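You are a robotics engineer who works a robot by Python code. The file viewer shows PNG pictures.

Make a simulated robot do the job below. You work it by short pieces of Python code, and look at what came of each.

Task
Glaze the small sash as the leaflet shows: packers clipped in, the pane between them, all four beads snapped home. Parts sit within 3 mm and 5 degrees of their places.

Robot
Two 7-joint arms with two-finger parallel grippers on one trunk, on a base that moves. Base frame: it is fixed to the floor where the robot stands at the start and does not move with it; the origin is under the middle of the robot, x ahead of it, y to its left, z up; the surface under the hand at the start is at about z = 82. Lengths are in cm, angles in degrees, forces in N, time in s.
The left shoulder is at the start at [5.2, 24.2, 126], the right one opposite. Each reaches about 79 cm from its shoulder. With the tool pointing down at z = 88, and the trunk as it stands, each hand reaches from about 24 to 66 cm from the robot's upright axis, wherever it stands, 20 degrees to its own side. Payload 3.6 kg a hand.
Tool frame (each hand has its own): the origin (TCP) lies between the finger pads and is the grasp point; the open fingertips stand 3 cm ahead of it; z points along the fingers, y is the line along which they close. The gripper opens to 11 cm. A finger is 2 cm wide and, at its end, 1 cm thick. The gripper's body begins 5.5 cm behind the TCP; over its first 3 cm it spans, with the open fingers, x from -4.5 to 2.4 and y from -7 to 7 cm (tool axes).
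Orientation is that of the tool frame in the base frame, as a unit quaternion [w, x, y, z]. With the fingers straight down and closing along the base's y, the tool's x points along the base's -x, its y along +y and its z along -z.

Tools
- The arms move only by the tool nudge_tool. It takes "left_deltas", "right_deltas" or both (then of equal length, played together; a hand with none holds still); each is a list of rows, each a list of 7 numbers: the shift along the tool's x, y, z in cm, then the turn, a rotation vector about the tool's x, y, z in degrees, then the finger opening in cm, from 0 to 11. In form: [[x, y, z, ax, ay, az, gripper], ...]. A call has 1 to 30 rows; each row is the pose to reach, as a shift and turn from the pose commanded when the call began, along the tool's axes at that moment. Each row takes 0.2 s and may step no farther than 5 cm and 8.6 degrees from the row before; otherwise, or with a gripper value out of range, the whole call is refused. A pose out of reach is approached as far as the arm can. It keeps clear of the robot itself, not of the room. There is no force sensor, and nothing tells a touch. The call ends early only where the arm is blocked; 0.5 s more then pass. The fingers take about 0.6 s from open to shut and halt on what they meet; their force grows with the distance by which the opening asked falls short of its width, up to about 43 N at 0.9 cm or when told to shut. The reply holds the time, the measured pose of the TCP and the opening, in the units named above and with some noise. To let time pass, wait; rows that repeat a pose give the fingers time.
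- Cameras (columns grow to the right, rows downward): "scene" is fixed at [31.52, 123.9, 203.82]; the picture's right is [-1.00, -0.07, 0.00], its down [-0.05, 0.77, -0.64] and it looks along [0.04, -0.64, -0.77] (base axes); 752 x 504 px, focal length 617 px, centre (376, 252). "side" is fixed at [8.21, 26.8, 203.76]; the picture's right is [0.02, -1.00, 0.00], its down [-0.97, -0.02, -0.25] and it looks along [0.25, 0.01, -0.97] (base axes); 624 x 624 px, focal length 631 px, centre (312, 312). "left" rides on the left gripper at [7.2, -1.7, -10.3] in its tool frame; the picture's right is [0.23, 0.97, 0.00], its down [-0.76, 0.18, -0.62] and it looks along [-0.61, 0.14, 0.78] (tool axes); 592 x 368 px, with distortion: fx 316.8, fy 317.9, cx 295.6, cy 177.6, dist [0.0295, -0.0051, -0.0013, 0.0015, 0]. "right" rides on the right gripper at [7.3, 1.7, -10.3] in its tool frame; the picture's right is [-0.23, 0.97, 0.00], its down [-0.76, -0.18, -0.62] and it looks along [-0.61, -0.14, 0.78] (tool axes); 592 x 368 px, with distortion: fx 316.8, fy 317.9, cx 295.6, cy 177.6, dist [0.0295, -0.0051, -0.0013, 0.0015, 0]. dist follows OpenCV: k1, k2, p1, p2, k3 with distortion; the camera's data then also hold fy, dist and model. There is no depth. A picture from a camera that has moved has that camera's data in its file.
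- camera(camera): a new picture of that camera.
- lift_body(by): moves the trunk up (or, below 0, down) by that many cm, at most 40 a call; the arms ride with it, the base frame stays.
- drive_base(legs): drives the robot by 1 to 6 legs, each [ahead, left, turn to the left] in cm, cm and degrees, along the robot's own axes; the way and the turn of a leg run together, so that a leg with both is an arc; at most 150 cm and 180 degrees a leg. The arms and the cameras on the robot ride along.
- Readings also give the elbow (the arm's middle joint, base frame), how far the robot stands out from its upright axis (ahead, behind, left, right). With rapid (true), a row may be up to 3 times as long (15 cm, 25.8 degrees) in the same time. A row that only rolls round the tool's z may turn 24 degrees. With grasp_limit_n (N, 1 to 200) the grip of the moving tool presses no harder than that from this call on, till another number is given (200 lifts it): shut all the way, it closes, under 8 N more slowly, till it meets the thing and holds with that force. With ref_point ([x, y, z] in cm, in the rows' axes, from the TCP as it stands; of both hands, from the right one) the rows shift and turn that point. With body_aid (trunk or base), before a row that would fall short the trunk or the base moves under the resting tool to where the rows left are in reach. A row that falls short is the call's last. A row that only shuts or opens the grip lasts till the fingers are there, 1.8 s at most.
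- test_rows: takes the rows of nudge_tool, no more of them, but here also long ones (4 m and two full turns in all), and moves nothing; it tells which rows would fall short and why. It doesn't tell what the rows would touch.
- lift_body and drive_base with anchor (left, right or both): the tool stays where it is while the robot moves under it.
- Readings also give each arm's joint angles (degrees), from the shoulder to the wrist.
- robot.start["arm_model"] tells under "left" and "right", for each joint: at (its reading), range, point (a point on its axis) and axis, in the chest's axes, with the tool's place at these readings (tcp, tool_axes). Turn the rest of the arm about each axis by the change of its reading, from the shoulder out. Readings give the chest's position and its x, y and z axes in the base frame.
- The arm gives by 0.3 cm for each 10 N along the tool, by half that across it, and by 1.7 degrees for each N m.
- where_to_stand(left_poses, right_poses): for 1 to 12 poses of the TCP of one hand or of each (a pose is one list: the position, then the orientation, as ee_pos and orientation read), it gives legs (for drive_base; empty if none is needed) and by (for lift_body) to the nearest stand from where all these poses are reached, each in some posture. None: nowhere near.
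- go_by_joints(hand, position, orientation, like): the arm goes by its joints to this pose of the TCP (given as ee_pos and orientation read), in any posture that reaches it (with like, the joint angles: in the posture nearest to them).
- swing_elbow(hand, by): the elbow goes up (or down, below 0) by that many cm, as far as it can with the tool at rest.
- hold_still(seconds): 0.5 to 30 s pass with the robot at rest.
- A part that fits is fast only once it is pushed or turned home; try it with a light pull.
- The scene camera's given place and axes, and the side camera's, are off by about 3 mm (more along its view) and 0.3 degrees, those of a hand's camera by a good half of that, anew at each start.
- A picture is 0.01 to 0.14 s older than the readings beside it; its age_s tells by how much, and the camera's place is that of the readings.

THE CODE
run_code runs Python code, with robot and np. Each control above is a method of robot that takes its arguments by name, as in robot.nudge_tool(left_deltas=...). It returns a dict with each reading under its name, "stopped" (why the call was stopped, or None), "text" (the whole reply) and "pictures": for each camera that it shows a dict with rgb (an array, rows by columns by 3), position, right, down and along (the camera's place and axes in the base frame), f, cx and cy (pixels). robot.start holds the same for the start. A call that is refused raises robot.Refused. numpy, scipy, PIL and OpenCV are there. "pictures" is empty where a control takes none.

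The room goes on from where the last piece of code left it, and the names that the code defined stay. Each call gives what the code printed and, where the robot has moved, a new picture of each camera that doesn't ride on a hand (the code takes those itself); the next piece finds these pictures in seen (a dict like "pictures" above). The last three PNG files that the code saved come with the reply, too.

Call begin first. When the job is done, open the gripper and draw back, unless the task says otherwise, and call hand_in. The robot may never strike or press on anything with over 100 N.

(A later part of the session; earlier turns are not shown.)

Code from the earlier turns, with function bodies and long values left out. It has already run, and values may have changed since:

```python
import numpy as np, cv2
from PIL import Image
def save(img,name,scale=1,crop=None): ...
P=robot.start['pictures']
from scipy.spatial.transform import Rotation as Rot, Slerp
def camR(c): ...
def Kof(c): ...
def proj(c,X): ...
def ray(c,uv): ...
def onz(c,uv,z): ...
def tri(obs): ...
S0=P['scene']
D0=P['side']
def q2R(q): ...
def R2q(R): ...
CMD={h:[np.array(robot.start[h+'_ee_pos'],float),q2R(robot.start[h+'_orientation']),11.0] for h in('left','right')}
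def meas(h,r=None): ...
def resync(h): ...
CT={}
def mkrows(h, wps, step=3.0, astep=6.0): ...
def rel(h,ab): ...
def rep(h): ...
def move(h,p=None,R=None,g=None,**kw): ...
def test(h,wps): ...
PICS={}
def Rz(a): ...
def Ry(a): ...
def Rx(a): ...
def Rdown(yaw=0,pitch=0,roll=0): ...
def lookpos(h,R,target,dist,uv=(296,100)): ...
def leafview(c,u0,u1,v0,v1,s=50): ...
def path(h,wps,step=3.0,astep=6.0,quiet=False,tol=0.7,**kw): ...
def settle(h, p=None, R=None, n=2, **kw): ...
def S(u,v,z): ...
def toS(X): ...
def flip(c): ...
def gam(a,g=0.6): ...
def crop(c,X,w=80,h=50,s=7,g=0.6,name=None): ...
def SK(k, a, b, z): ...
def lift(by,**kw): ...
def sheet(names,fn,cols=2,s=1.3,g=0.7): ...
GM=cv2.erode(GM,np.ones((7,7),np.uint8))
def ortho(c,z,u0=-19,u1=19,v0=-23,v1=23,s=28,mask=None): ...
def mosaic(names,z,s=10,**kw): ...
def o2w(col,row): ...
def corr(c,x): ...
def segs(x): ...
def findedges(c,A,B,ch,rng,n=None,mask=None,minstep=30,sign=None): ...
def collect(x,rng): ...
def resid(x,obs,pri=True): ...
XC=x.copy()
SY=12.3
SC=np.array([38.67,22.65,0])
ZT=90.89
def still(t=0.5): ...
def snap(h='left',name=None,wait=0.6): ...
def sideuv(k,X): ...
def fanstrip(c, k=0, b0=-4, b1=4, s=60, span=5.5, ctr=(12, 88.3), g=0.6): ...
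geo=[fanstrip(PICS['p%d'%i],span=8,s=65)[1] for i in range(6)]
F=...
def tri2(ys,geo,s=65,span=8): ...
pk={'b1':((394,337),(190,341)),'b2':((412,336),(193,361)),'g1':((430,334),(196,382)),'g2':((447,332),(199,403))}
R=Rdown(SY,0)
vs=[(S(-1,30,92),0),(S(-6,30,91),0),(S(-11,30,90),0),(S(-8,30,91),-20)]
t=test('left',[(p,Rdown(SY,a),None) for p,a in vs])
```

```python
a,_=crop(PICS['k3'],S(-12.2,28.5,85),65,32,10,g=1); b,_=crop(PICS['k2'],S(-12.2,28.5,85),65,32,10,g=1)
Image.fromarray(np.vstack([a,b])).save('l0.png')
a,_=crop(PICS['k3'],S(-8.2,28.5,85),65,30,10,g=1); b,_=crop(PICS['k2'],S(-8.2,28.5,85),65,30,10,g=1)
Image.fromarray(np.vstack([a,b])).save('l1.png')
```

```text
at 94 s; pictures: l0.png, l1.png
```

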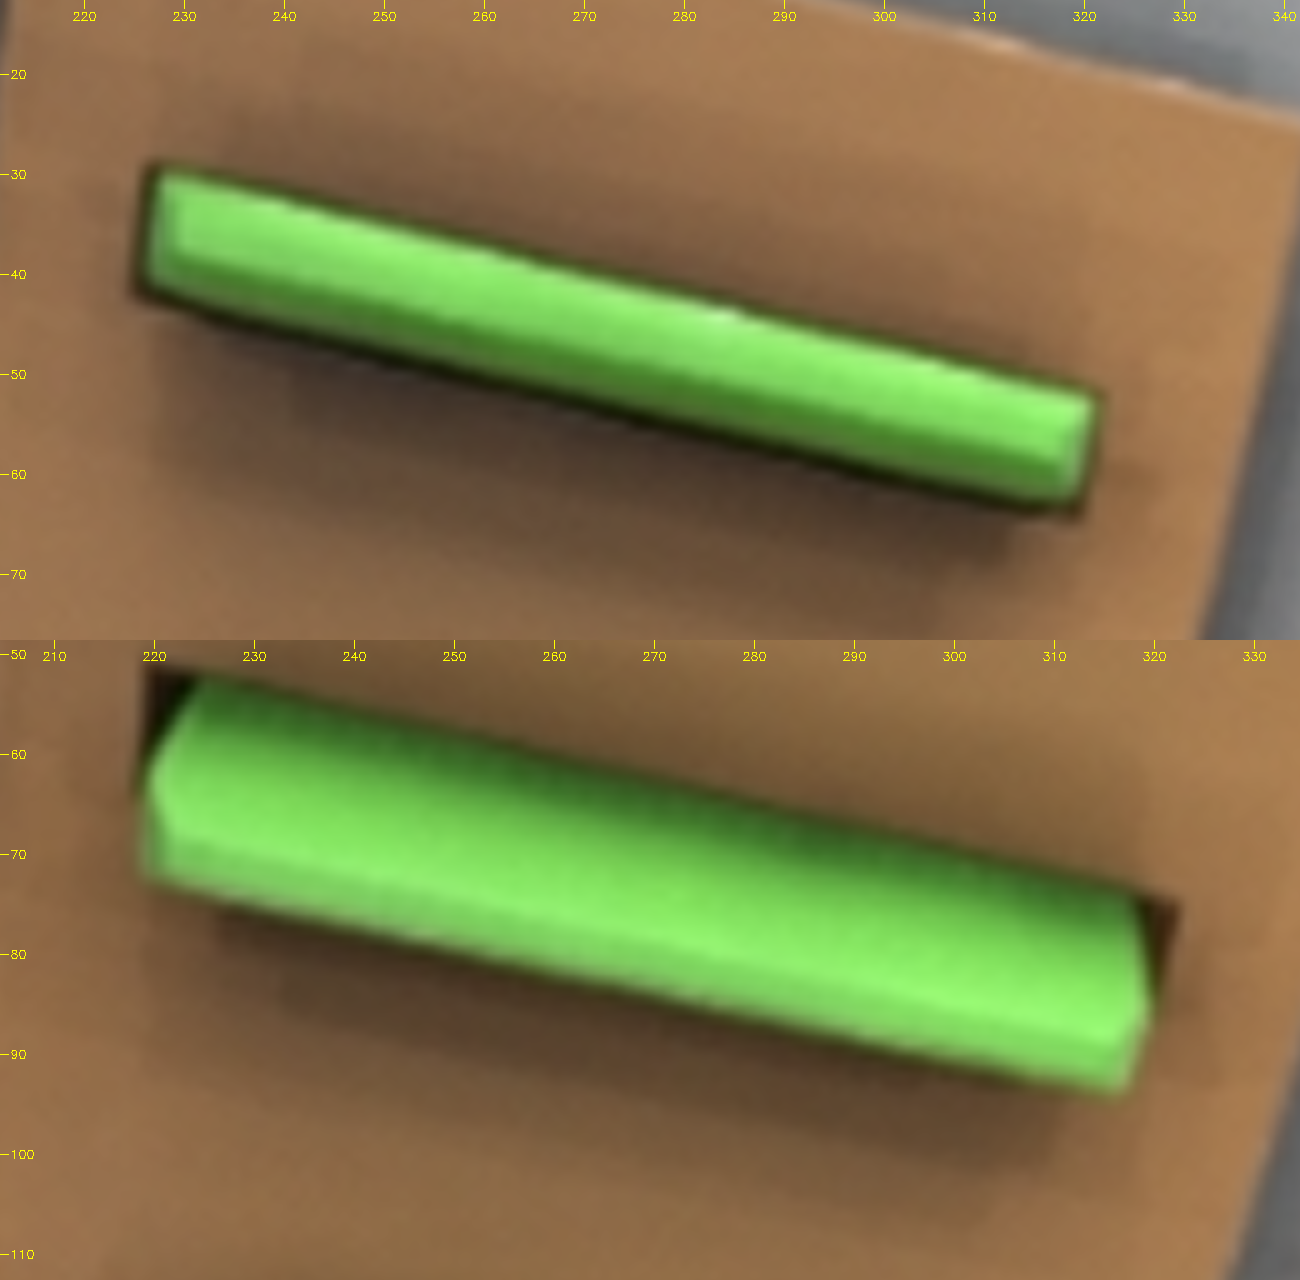

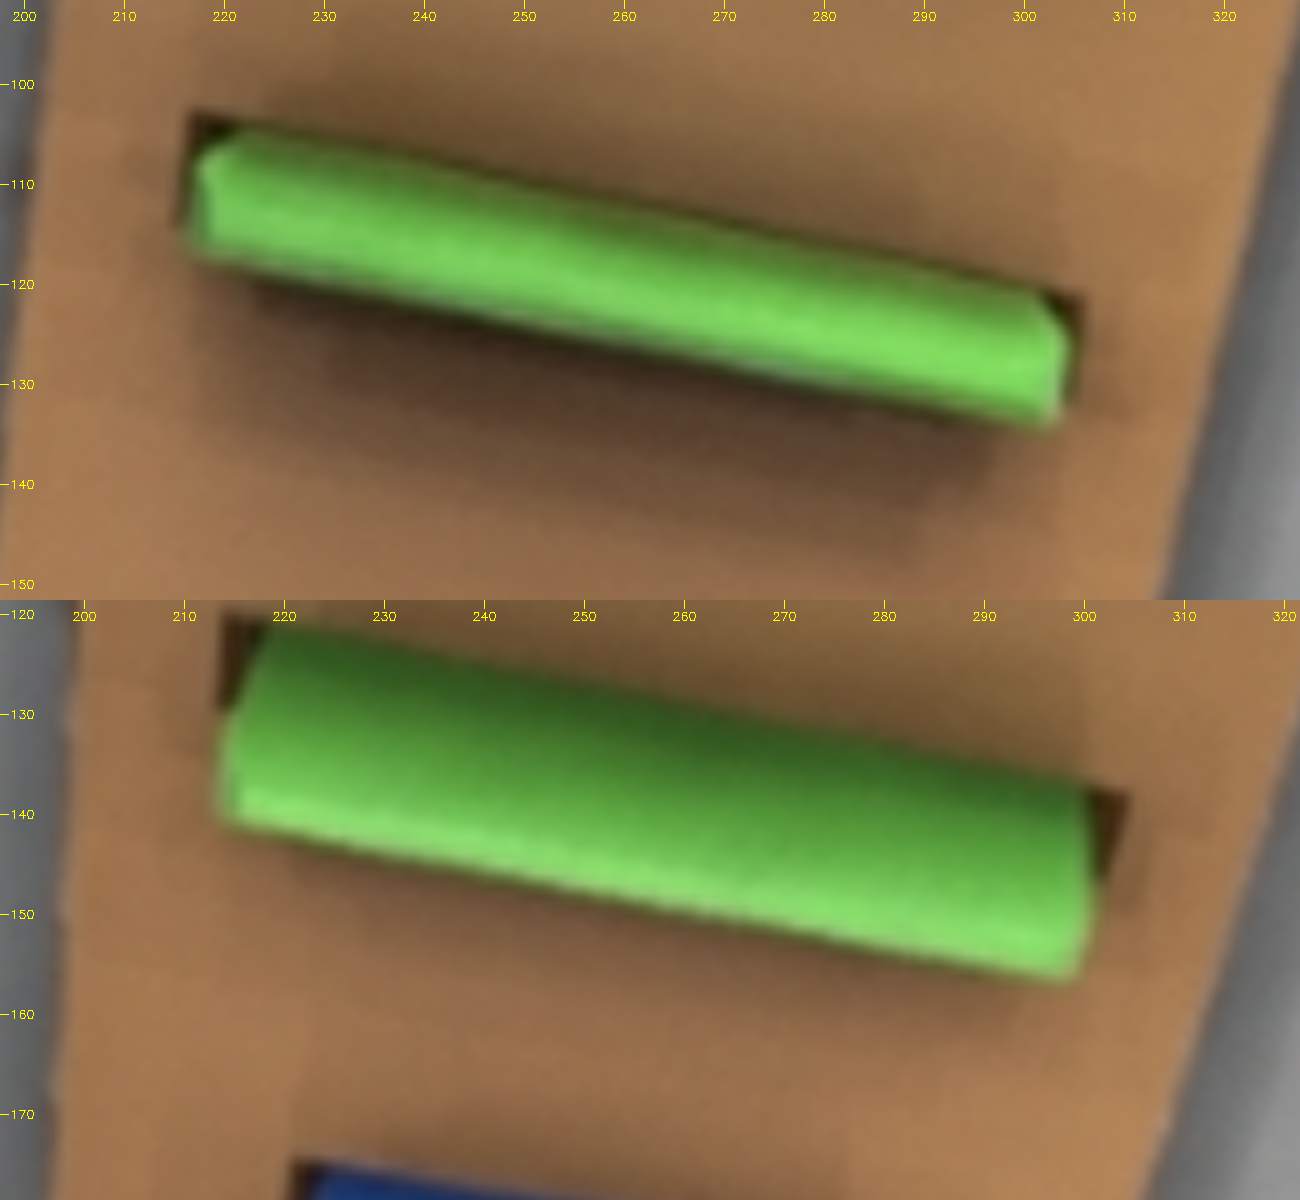

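```python
def T(**kw):
    X,e=tri([(PICS[k],v) for k,v in kw.items()]); return toS(X),e
for nm,a,b in [('g2 slot',(226.6,28.6),(219.2,51.3)),('g2 slot',(322.3,52.0),(322.7,74.8)),('g2 top near',(227.5,30),(219.5,62)),('g2 top near',(321.3,52.5),(319.7,85.5)),('g2 top far',(227,38),(218.7,72)),('g2 top far',(320,59),(317,94)),
 ('g1 slot',(216.3,102.6),(214,119.8)),('g1 slot',(306,121.3),(304.5,137.8)),('g1 near',(217.3,108),(213.8,132.5)),('g1 near',(304.6,126),(301,149)),('g1 far',(216.3,117),(213.3,140.8)),('g1 far',(303,134.5),(299,156.8))]:
    print(nm,*T(k3=a,k2=b))
R1=Rdown(SY-90,30)
p1=lookpos('left',R1,S(-6,29,85),18,(280,100)); print(p1,toS(p1))
test('left',[(S(-6,32,98),Rdown(SY,0),None),(S(-6,34,98),Rdown(SY-90,0),None),(p1,R1,None)])
```

```text
g2 slot [-12.46  25.74  83.47] [1.1, 1.2]
g2 slot [-12.48  31.12  83.42] [0.8, 0.9]
g2 top near [-12.33  25.95  84.5 ] [1.4, 1.5]
g2 top near [-12.36  30.9   84.63] [1.1, 1.1]
g2 top far [-11.95  26.    84.75] [1.2, 1.2]
g2 top far [-12.02  30.86  84.91] [0.8, 0.9]
g1 slot [-8.47 25.71 83.33] [1.3, 1.3]
g1 slot [-8.49 31.12 83.31] [1.1, 1.1]
g1 near [-8.35 25.94 84.46] [1.1, 1.1]
g1 near [-8.35 30.93 84.4 ] [0.9, 0.9]
g1 far [-7.87 25.97 84.57] [1.1, 1.1]
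g1 far [-7.87 30.93 84.51] [0.9, 0.9]
[26.72 53.   90.04] [-5.21 32.2  90.04]
every row is in reach
at 94 s; pictures: scene, side
```

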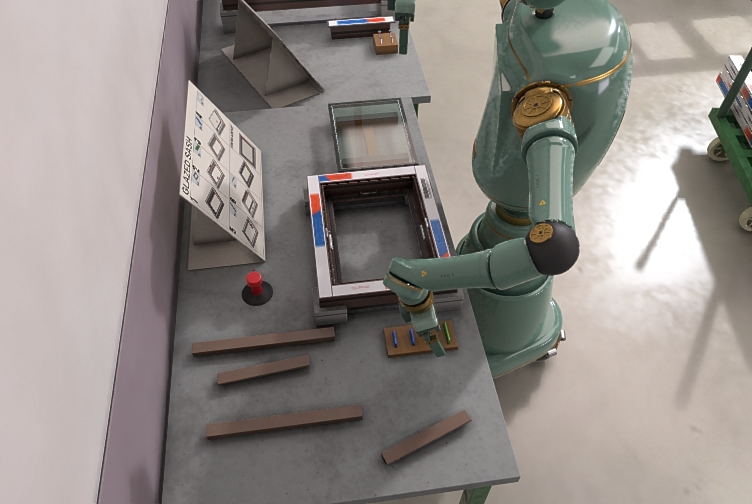

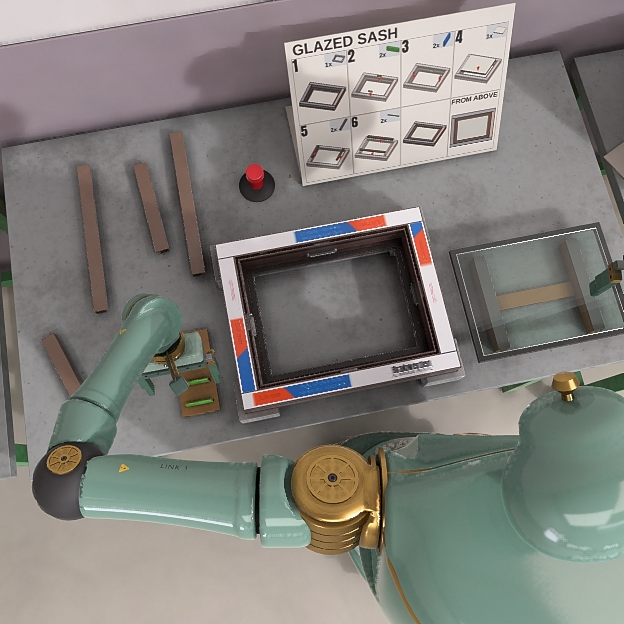

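```python
path('left',[(S(-6,32,98),Rdown(SY,0),None),(S(-6,34,98),Rdown(SY-90,0),None),(p1,R1,None)])
c=snap('left','e0'); print(toS(c['position']))
crop(c,S(-6,29,84.5),130,50,6,g=1,name='l0.png')
move('left',p1+S(-4,0,0)-SC,R1)
c=snap('left','e1'); print(toS(c['position']))
crop(c,S(-10.2,29,84.5),70,45,10,g=1,name='l1.png')
```

```text
left pos [26.8  52.93 89.69] err [ 0.08 -0.07 -0.35] rot err [-0.   -0.07 -0.01] w 11.01 j [81.8, 98.3, -115.8, 89.7, 147.7, -65.3, -92.9] stop None
[-6.83 43.24 94.96]
left pos [22.81 52.07 89.75] err [-0.   -0.08 -0.29] rot err [-0.   -0.07 -0.01] w 11.01 j [83.7, 104.9, -118.7, 96.3, 143.7, -63.7, -93.1] stop None
[-10.69  43.22  95.13]
at 101 s; pictures: scene, side, l0.png, l1.png
```

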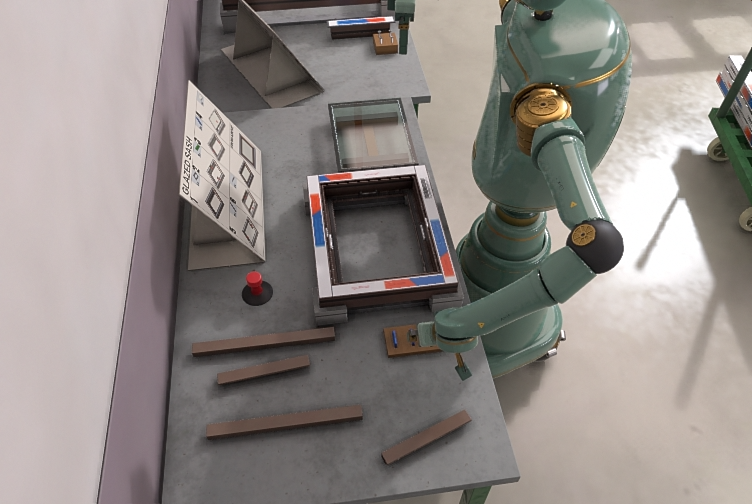

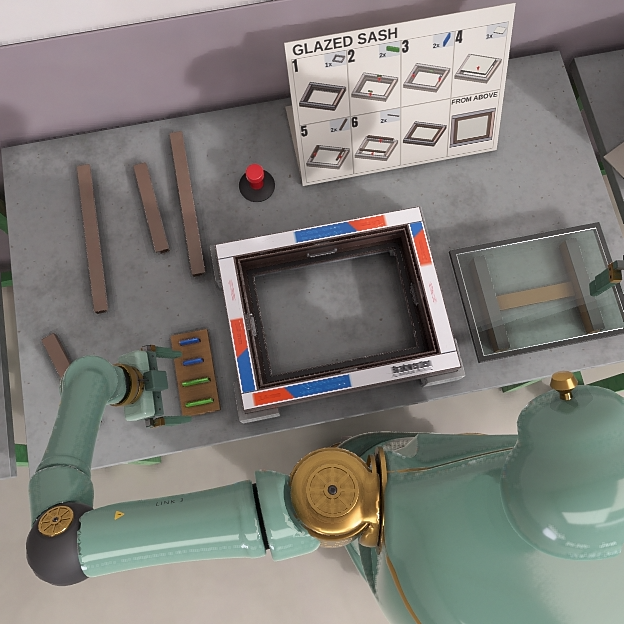

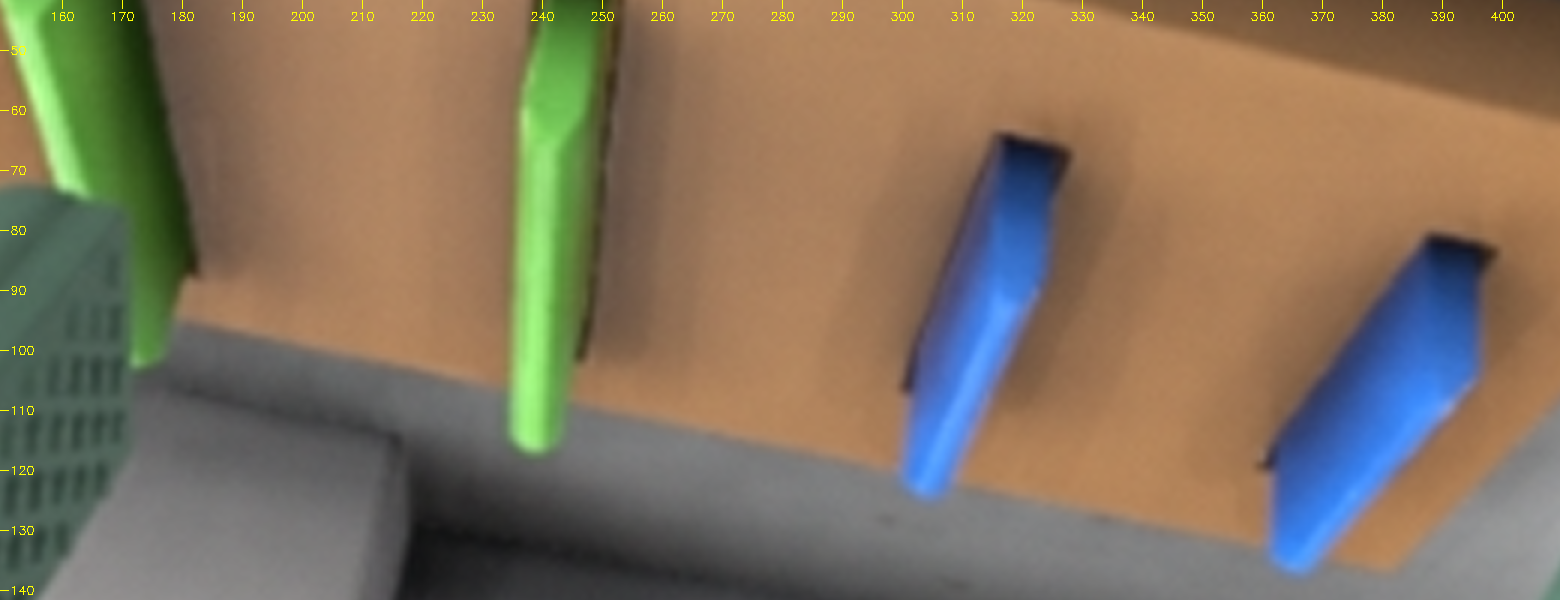

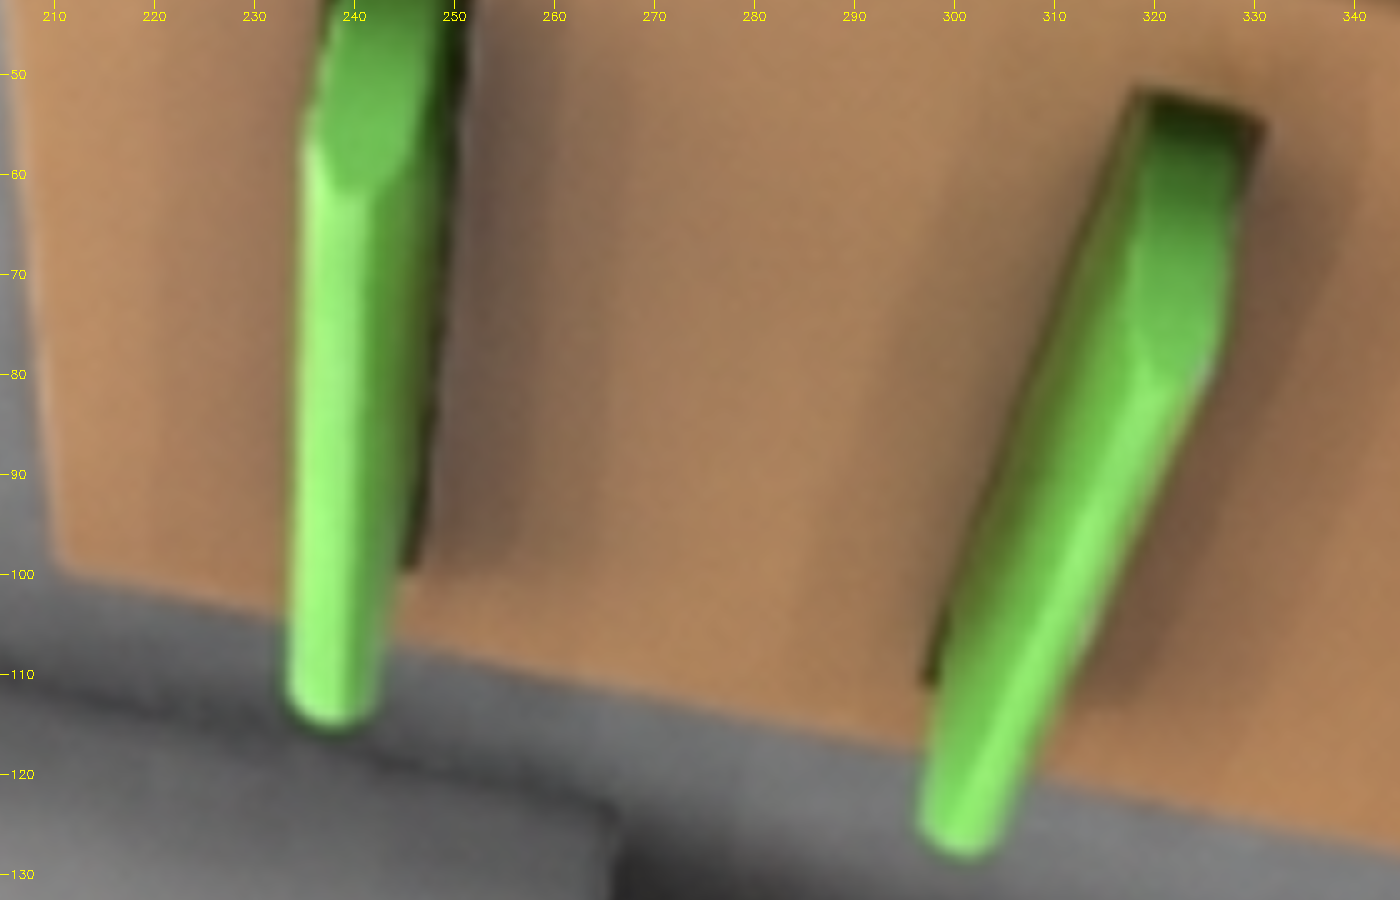

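```python
def onplane(c,uv,p0,n):
    d=ray(c,uv); t=((np.array(p0)-c['position'])@n)/(d@n); r=c['position']+d*t[:,None]
    return r[0] if len(r)==1 else r
EU=Rz(SY)[:,0]; EV=Rz(SY)[:,1]; EZ=np.array([0,0,1.])
for uv in[(235,55),(246.3,57.5),(240,62),(317.5,73),(327,76),(321,81.5),(319.5,57),(328.5,59)]: print(uv,toS(onplane(PICS['e1'],uv,S(0,30.93,0),EV)))
for uv in[(318,51),(331.3,54.7),(296.5,111),(246.3,100)]: print(uv,toS(onz(PICS['e1'],uv,83.4)))
for uv in[(315.8,63.5),(328.3,66.8),(300,106.5),(387.5,80.5),(399,83.3),(359,119.5)]: print(uv,toS(onz(PICS['e0'],uv,83.4)))
print(T(e0=(242,64.5),e1=(321,81.5)),T(e0=(239,117),e1=(301,128)))
for uv in[(315,87),(323.5,88.5),(318,93),(388,102),(396,104),(390,109)]: print(uv,toS(onplane(PICS['e0'],uv,S(0,30.2,0),EV)))
# beads from the fixed cameras
B={'L1a':((334,328),(204,273)),'L1b':((192,343),(182,132)),'S1a':((309,355),(168,250)),'S1b':((217,374),(146,163)),'L2a':((361,405),(106,310)),'L2b':((206,424),(89,165)),'S2a':((466,410),(100,422)),'S2b':((382,453),(54,334))}
for k_,(a,b) in B.items():
    X,e=tri([(S0,a),(D0,b)]); print(k_,X,toS(X),e)
```

```text
(235, 55) [-12.34  30.93  84.6 ]
(246.3, 57.5) [-11.81  30.93  84.59]
(240, 62) [-12.05  30.93  84.93]
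(317.5, 73) [-8.33 30.93 84.52]
(327, 76) [-7.84 30.93 84.57]
(321, 81.5) [-8.11 30.93 84.97]
(319.5, 57) [-8.31 30.93 83.53]
(328.5, 59) [-7.85 30.93 83.52]
(318, 51) [-8.47 31.16 83.4 ]
(331.3, 54.7) [-7.77 31.13 83.4 ]
(296.5, 111) [-8.44 25.71 83.4 ]
(246.3, 100) [-11.73  25.73  83.4 ]
(315.8, 63.5) [-4.53 30.49 83.4 ]
(328.3, 66.8) [-3.85 30.47 83.4 ]
(300, 106.5) [-4.5  26.53 83.4 ]
(387.5, 80.5) [-0.59 30.48 83.4 ]
(399, 83.3) [ 0.07 30.47 83.4 ]
(359, 119.5) [-0.57 26.5  83.4 ]
(array([-8.09, 30.85, 84.85]), [0.9, 0.9]) (array([-8.07, 26.18, 84.84]), [0.4, 0.3])
(315, 87) [-4.38 30.2  84.6 ]
(323.5, 88.5) [-3.93 30.2  84.58]
(318, 93) [-4.19 30.2  84.92]
(388, 102) [-0.41 30.2  84.52]
(396, 104) [ 0.04 30.2  84.54]
(390, 109) [-0.29 30.2  84.93]
L1a [46.13 48.84 85.13] [12.87 24.   85.13] [0.9, 1.1]
L1b [76.86 55.3  85.55] [44.27 23.77 85.55] [1.7, 1.8]
S1a [50.75 56.27 85.28] [18.97 30.27 85.28] [1.1, 1.2]
S1b [69.7  62.28 85.26] [38.76 32.11 85.26] [1.5, 1.5]
L2a [38.28 67.28 85.35] [ 9.12 43.69 85.35] [1.7, 1.8]
L2b [68.97 73.81 85.67] [40.51 43.53 85.67] [2.4, 2.4]
S2a [16.73 66.46 84.65] [-12.1   47.48  84.65] [0.8, 0.9]
S2b [33.35 76.93 84.98] [ 6.37 54.17 84.98] [1.5, 1.6]
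at 101 s; pictures: none, as the robot has not moved
```

```python
R1=Rdown(SY,35)
p1=lookpos('left',R1,S(19,30.2,84),17,(280,95)); print(p1,toS(p1))
p2=lookpos('left',R1,S(9,43.7,84),17,(280,95)); print(p2,toS(p2))
wps=[(S(-6,34,98),Rdown(SY-90,0),None),(S(5,33,98),Rdown(SY,0),None),(p1+[0,0,6],R1,None),(p1,R1,None)]
t=test('left',wps+[(p1+[0,0,4],R1,None),(p2+[0,0,4],R1,None),(p2,R1,None)])
if 'every' in t['text']:
    path('left',wps); c=snap('left','be0'); print(toS(c['position'])); crop(c,S(19,30.2,84),70,50,10,g=0.6,name='l0.png'); save(gam(c['rgb']),'l2.png',2.5,(0,0,592,260))
    path('left',[(p1+[0,0,4],R1,None),(p2+[0,0,4],R1,None),(p2,R1,None)]); c=snap('left','be1'); print(toS(c['position'])); crop(c,S(9,43.7,84),70,50,10,g=0.6,name='l1.png')
```

```text
[48.03 56.51 88.45] [16.36 31.09 88.45]
[35.38 67.57 88.45] [ 6.36 44.59 88.45]
every row is in reach
left pos [48.21 56.6  88.28] err [ 0.18  0.09 -0.17] rot err [-0.23 -0.04 -0.09] w 11.01 j [64.2, 76.8, -93.6, 81.7, 69.4, -27.8, 45.2] stop None
[ 5.01 29.4  92.46]
left pos [35.47 67.59 88.63] err [0.09 0.02 0.18] rot err [-0.31 -0.04 -0.24] w 11.01 j [63.2, 92.2, -104.7, 77.9, 133.0, -13.2, -28.6] stop None
[-5.01 43.01 92.88]
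at 111 s; pictures: scene, side, l0.png, l2.png, l1.png
```

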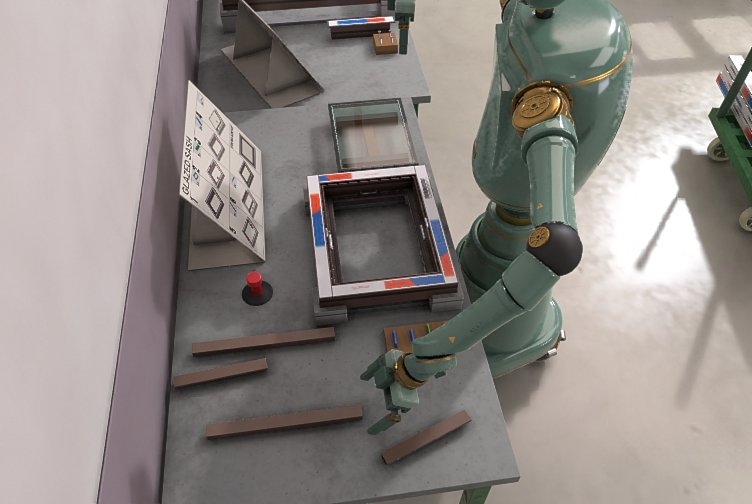

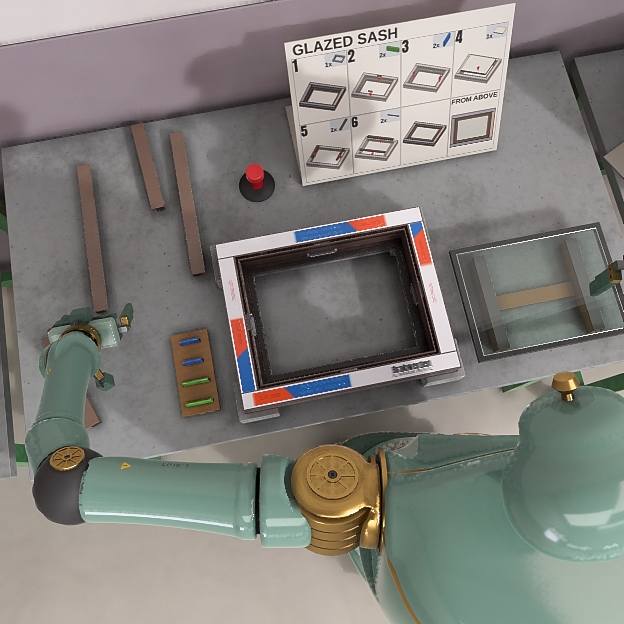

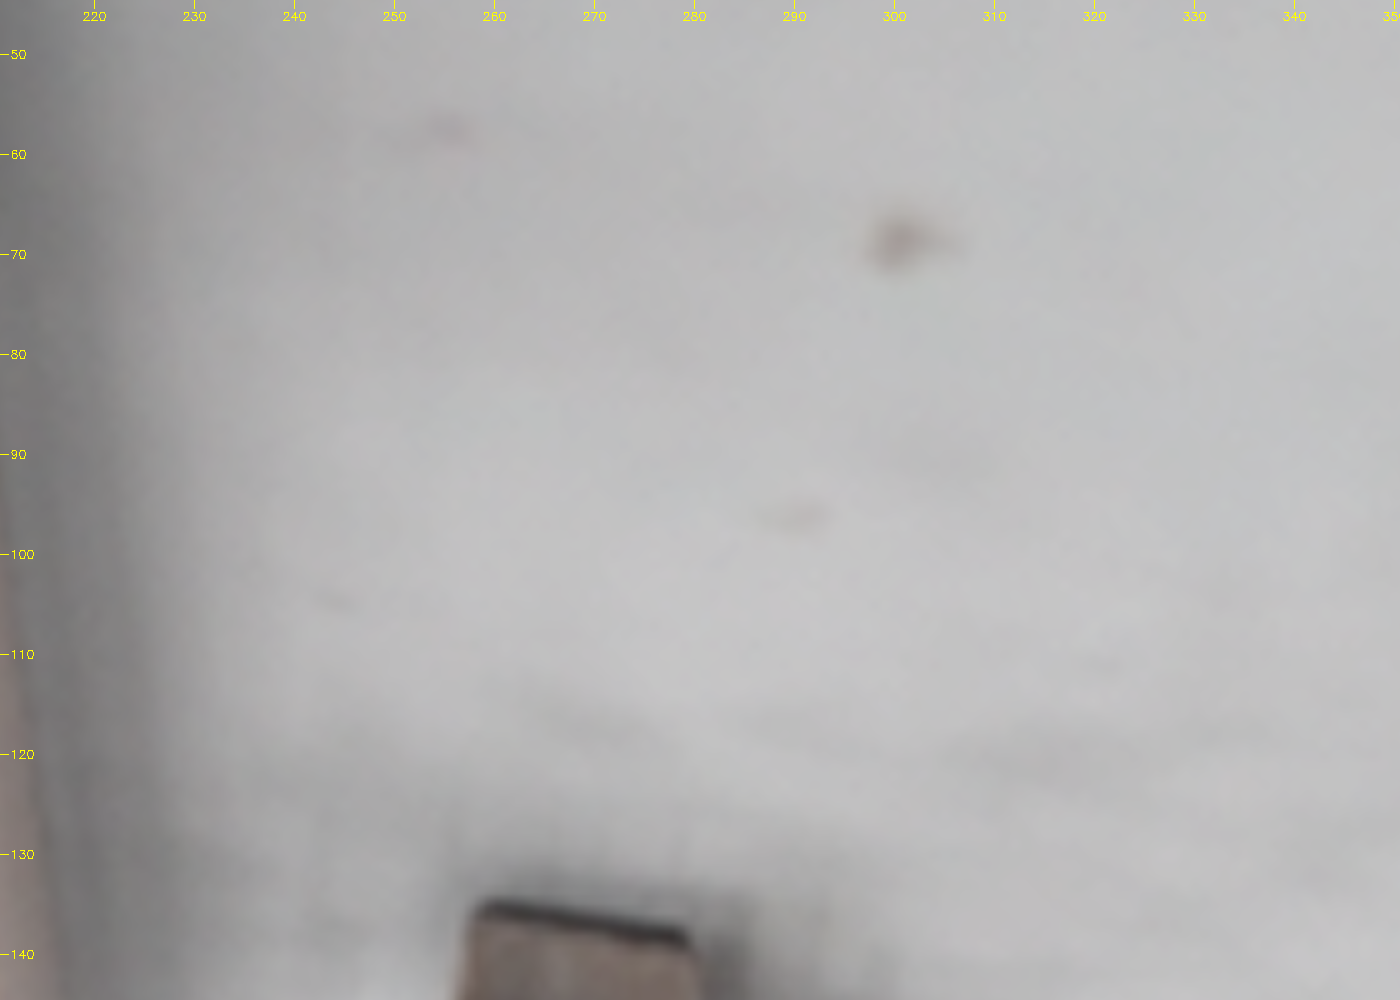

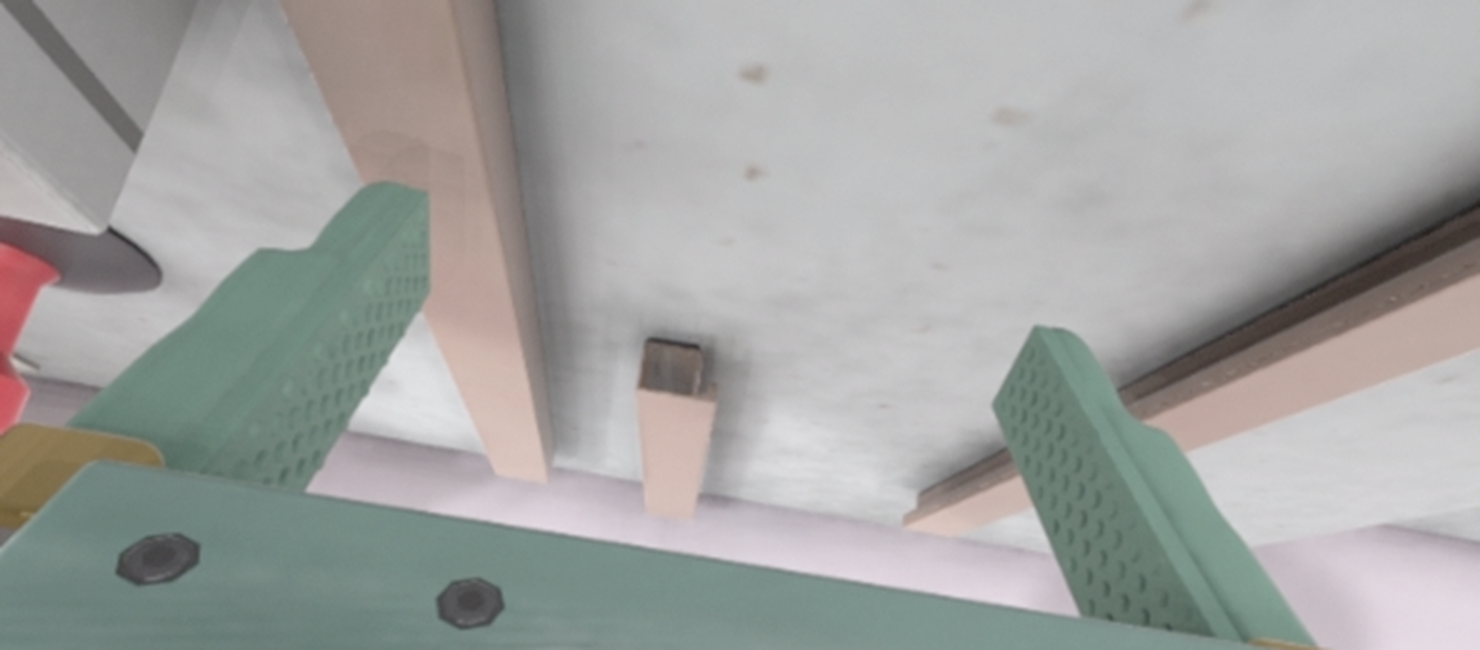

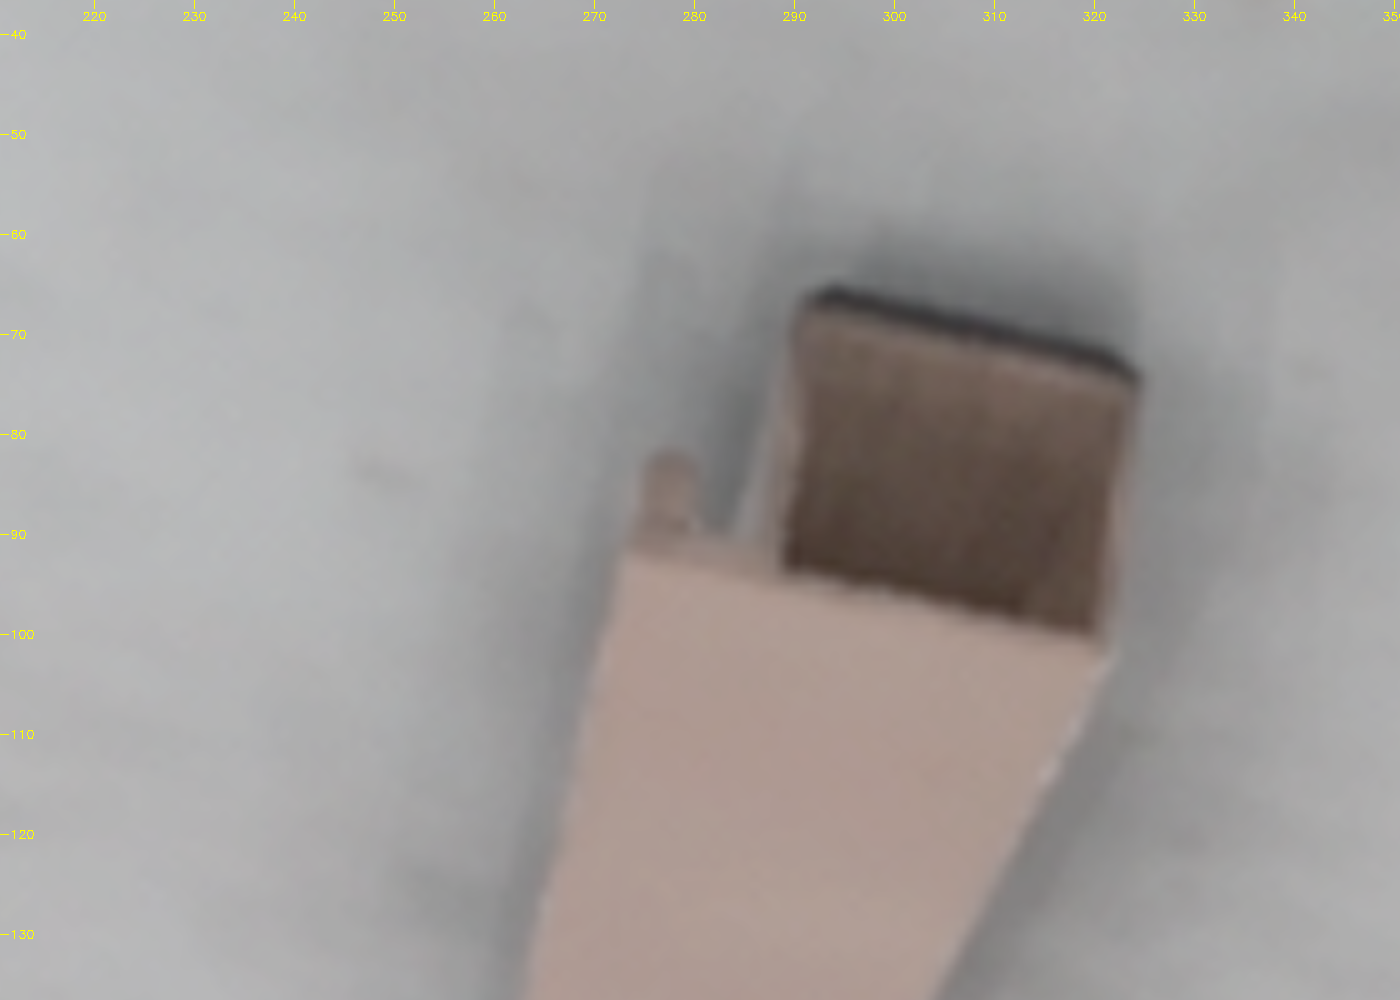

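```python
c=PICS['be1']
ZTAB=82.0
pb=onz(c,[(293,65.3),(322,71.5)],ZTAB); print(toS(pb))
u0=toS(pb)[:,0].mean()
for uv in[(290.5,67.5),(324.7,74.5),(321.8,102),(272.6,92.3),(275,82),(280.3,82.5),(280,90),(287,91)]: print(uv,toS(onplane(c,uv,S(u0,0,0),EU)))
move('left',CMD['left'][0]+[0,0,10],step=1.5)
move('left',S(2,38,102),Rdown(SY,0),step=1.5,astep=3)
d=robot.camera(camera='side')['pictures']['side']
diff=np.abs(d['rgb'].astype(int)-D0['rgb']).sum(-1).clip(0,255).astype(np.uint8)
save(np.hstack([diff,cv2.cvtColor(d['rgb'],cv2.COLOR_RGB2GRAY)]),'l0.png',1.2)
# camera in tool frame
cp,cR=CT['left']
CT0=dict(P['left']); 
TC=dict(P['left']); TC['position']=np.array([7.3,-1.66,-10.35]); TC['right'],TC['down'],TC['along']=cR
offs=[]
for n in PICS:
    if 'raw' in PICS[n]:
        p,R=PICS[n]['tool']; offs.append(R.T@(PICS[n]['raw']['position']-p))
print(np.mean(offs,0),np.std(offs,0))
TC['position']=np.mean(offs,0); TC=corr(TC,XC); print(TC['position'])
c=PICS['k0']
a,_=crop(TC|{'rgb':c['rgb']},(0,-5.5,1),50,55,7,g=1); b,_=crop(TC|{'rgb':c['rgb']},(0,5.5,1),50,55,7,g=1)
Image.fromarray(np.hstack([a,b])).save('l1.png')
for y in(-5.5,5.5): print(proj(TC,[(1,y,3),(-1,y,3),(1,y,0),(-1,y,0)]))
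```

```text
[[ 9.81 44.21 82.  ]
 [ 9.76 45.84 82.  ]]
(290.5, 67.5) [ 9.78 44.09 82.19]
(324.7, 74.5) [ 9.78 46.02 82.13]
(321.8, 102) [ 9.78 46.05 83.84]
(272.6, 92.3) [ 9.78 43.37 83.91]
(275, 82) [ 9.78 43.4  83.27]
(280.3, 82.5) [ 9.78 43.68 83.23]
(280, 90) [ 9.78 43.73 83.68]
(287, 91) [ 9.78 44.11 83.65]
left pos [35.57 67.56 98.46] err [ 0.19 -0.01  0.01] rot err [-0.18  0.11 -0.32] w 11.01 j [65.5, 103.6, -90.0, 88.7, 112.9, -30.8, -2.1] stop None
left pos [ 32.65  60.13 101.9 ] err [ 0.12 -0.07 -0.1 ] rot err [ 0.05 -0.46 -0.01] w 11.01 j [58.4, 98.3, -66.3, 93.9, 121.1, -91.1, 35.6] stop None
[  7.21  -1.72 -10.36] [0.08 0.09 0.07]
[  7.05  -1.71 -10.08]
[[173.72  75.58]
 [174.11 117.67]
 [147.94 108.41]
 [150.92 155.18]]
[[415.3  128.35]
 [397.01 162.23]
 [437.84 166.8 ]
 [414.48 202.97]]
at 115 s; pictures: scene, side, l0.png, l1.png
```

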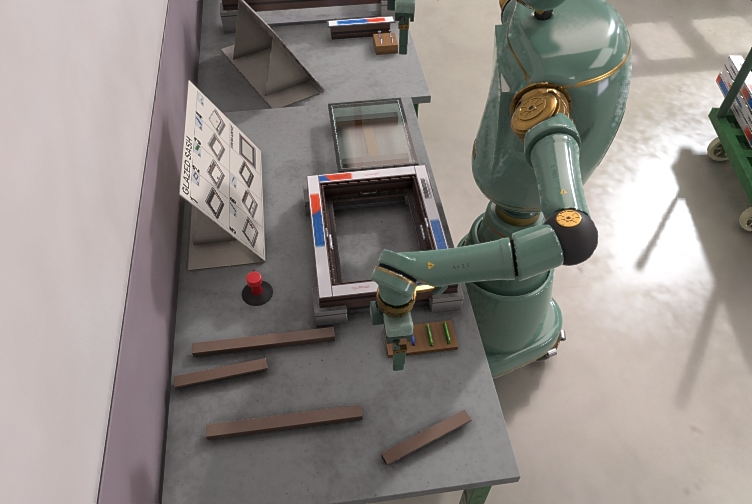

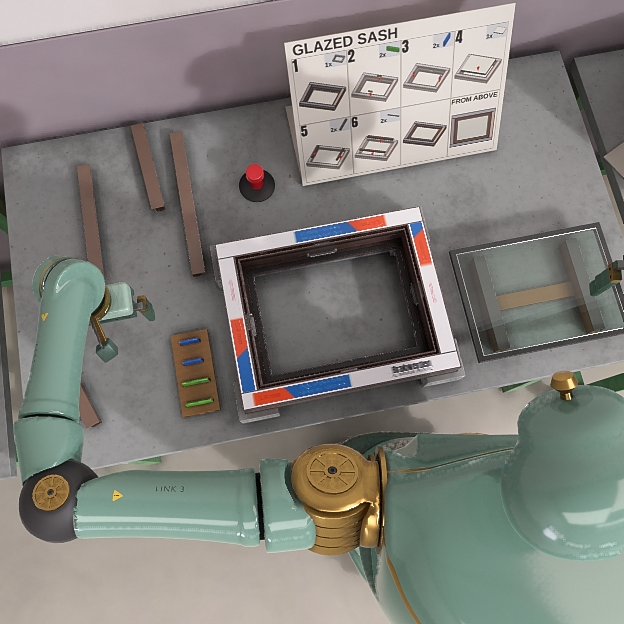

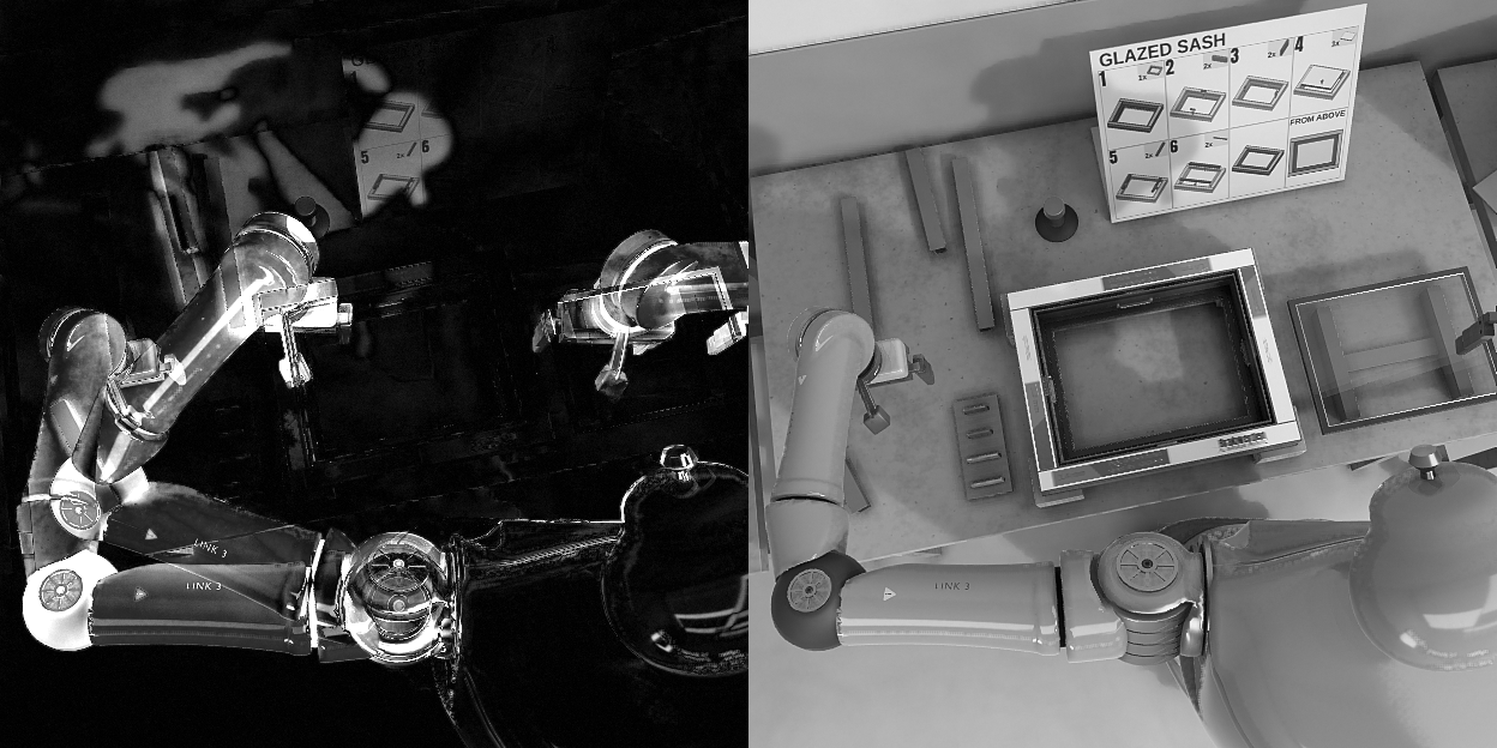

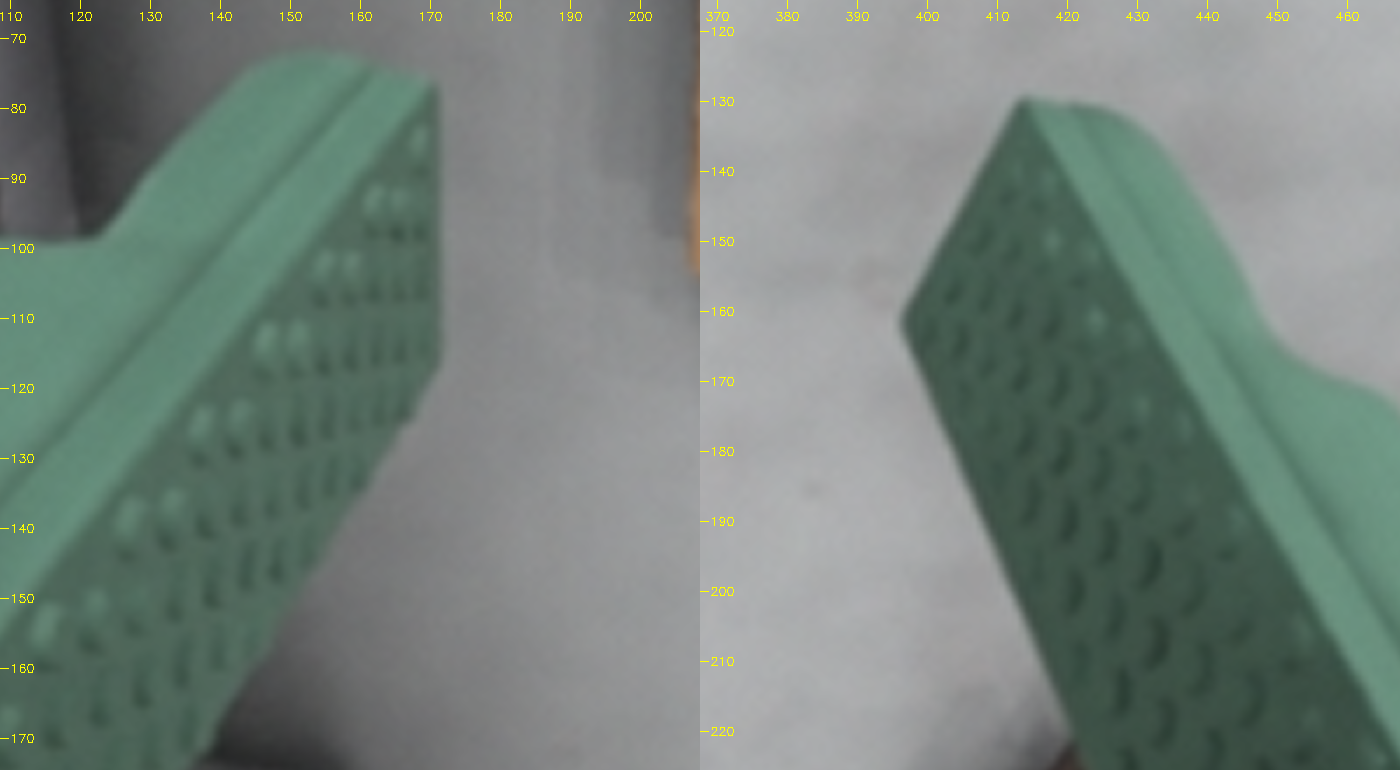

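```python
for n in PICS:
    if 'raw' in PICS[n]:
        p,R=PICS[n]['tool']; o=R.T@(PICS[n]['raw']['position']-p)-np.mean(offs,0)
        s=''
        if n[0]=='p':
            i=int(n[1]); C,ctr,e=geo[i]; w=Rz(SY).T@(R@o); s='along e: %.2f'%(w[[0,2]]@e)
        print(n,o,s)
# small steps test
R=Rdown(SY,0)
move('left',S(8,2,99),R,step=2)
move('left',S(10,1.5,96),R,step=2)
for i in range(8):
    move('left',S(10+0.1*[0,1,2,3,2,1,0,0][i],1.5,96),R,quiet=True)
    c=snap('left','t%d'%i); p,Rm=meas('left')
    e=findedges(c,S(13,-4,ZT),S(13,6,ZT),np.ones(3)/3,4,mask=GM,minstep=100); w=toS(onz(c,e[:,1:3],ZT))
    print(toS(CMD['left'][0]),toS(p),toS(c['raw']['position']),'edge u %.3f'%w[:,0].mean(),np.degrees(Rot.from_matrix(c['tool'][1]@R.T).as_rotvec()),np.degrees(Rot.from_matrix(Rm@R.T).as_rotvec()))
```

```text
p0 [ 0.11 -0.1   0.01] along e: -0.11
p1 [ 0.15 -0.01  0.02] along e: -0.14
p2 [ 0.07 -0.04 -0.02] along e: -0.05
p3 [-0.01  0.   -0.06] along e: 0.04
p4 [ 0.04 -0.09  0.19] along e: -0.13
p5 [-0.02  0.01 -0.02] along e: 0.03
k0 [-0.11  0.11 -0.02] 
k1 [ 0.11  0.03 -0.  ] 
k2 [-0.02  0.01 -0.04] 
k3 [-0.06 -0.12 -0.03] 
e0 [-0.09 -0.01 -0.05] 
e1 [-0.13  0.22 -0.11] 
be0 [ 0.03 -0.09  0.1 ] 
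be1 [-0.07  0.09  0.04] 
left pos [46.2  26.3  98.84] err [ 0.14 -0.01 -0.16] rot err [ 0.16 -0.44 -0.01] w 11.01 j [72.4, 51.2, -73.6, 104.3, 112.0, -111.9, 99.6] stop None
left pos [48.38 26.22 96.24] err [ 0.26 -0.03  0.24] rot err [ 0.01 -0.11 -0.01] w 11.01 j [69.6, 47.5, -73.1, 96.9, 107.7, -108.8, 94.2] stop None
[10.   1.5 96. ] [10.26  1.43 96.24] [  2.78  -0.4  106.52] edge u 12.917 [ 0.15 -0.06 -0.13] [ 0.13 -0.1  -0.01]
[10.1  1.5 96. ] [10.07  1.32 96.05] [  2.96  -0.27 106.38] edge u 13.104 [ 0.21 -0.1  -0.02] [ 0.13 -0.1  -0.01]
[10.2  1.5 96. ] [10.34  1.4  96.04] [  3.07  -0.36 106.42] edge u 13.052 [ 0.21 -0.06 -0.02] [ 0.13 -0.1  -0.01]
[10.3  1.5 96. ] [10.25  1.55 95.97] [  3.02  -0.31 106.16] edge u 12.886 [ 0.07 -0.06 -0.11] [ 0.13 -0.1  -0.01]
[10.2  1.5 96. ] [10.24  1.4  95.78] [  2.99  -0.2  106.14] edge u 12.926 [ 0.11 -0.06 -0.02] [ 0.13 -0.1  -0.01]
[10.1  1.5 96. ] [10.05  1.55 95.86] [  2.88  -0.21 106.22] edge u 12.992 [ 0.11 -0.04 -0.03] [ 0.13 -0.1  -0.01]
[10.   1.5 96. ] [ 9.97  1.4  95.9 ] [  2.83  -0.21 106.17] edge u 12.995 [ 0.11 -0.04 -0.03] [ 0.13 -0.1  -0.01]
[10.   1.5 96. ] [ 9.96  1.39 95.9 ] [  2.83  -0.21 106.17] edge u 12.996 [ 0.11 -0.05 -0.03] [ 0.13 -0.1  -0.01]
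at 129 s; pictures: scene, side
```

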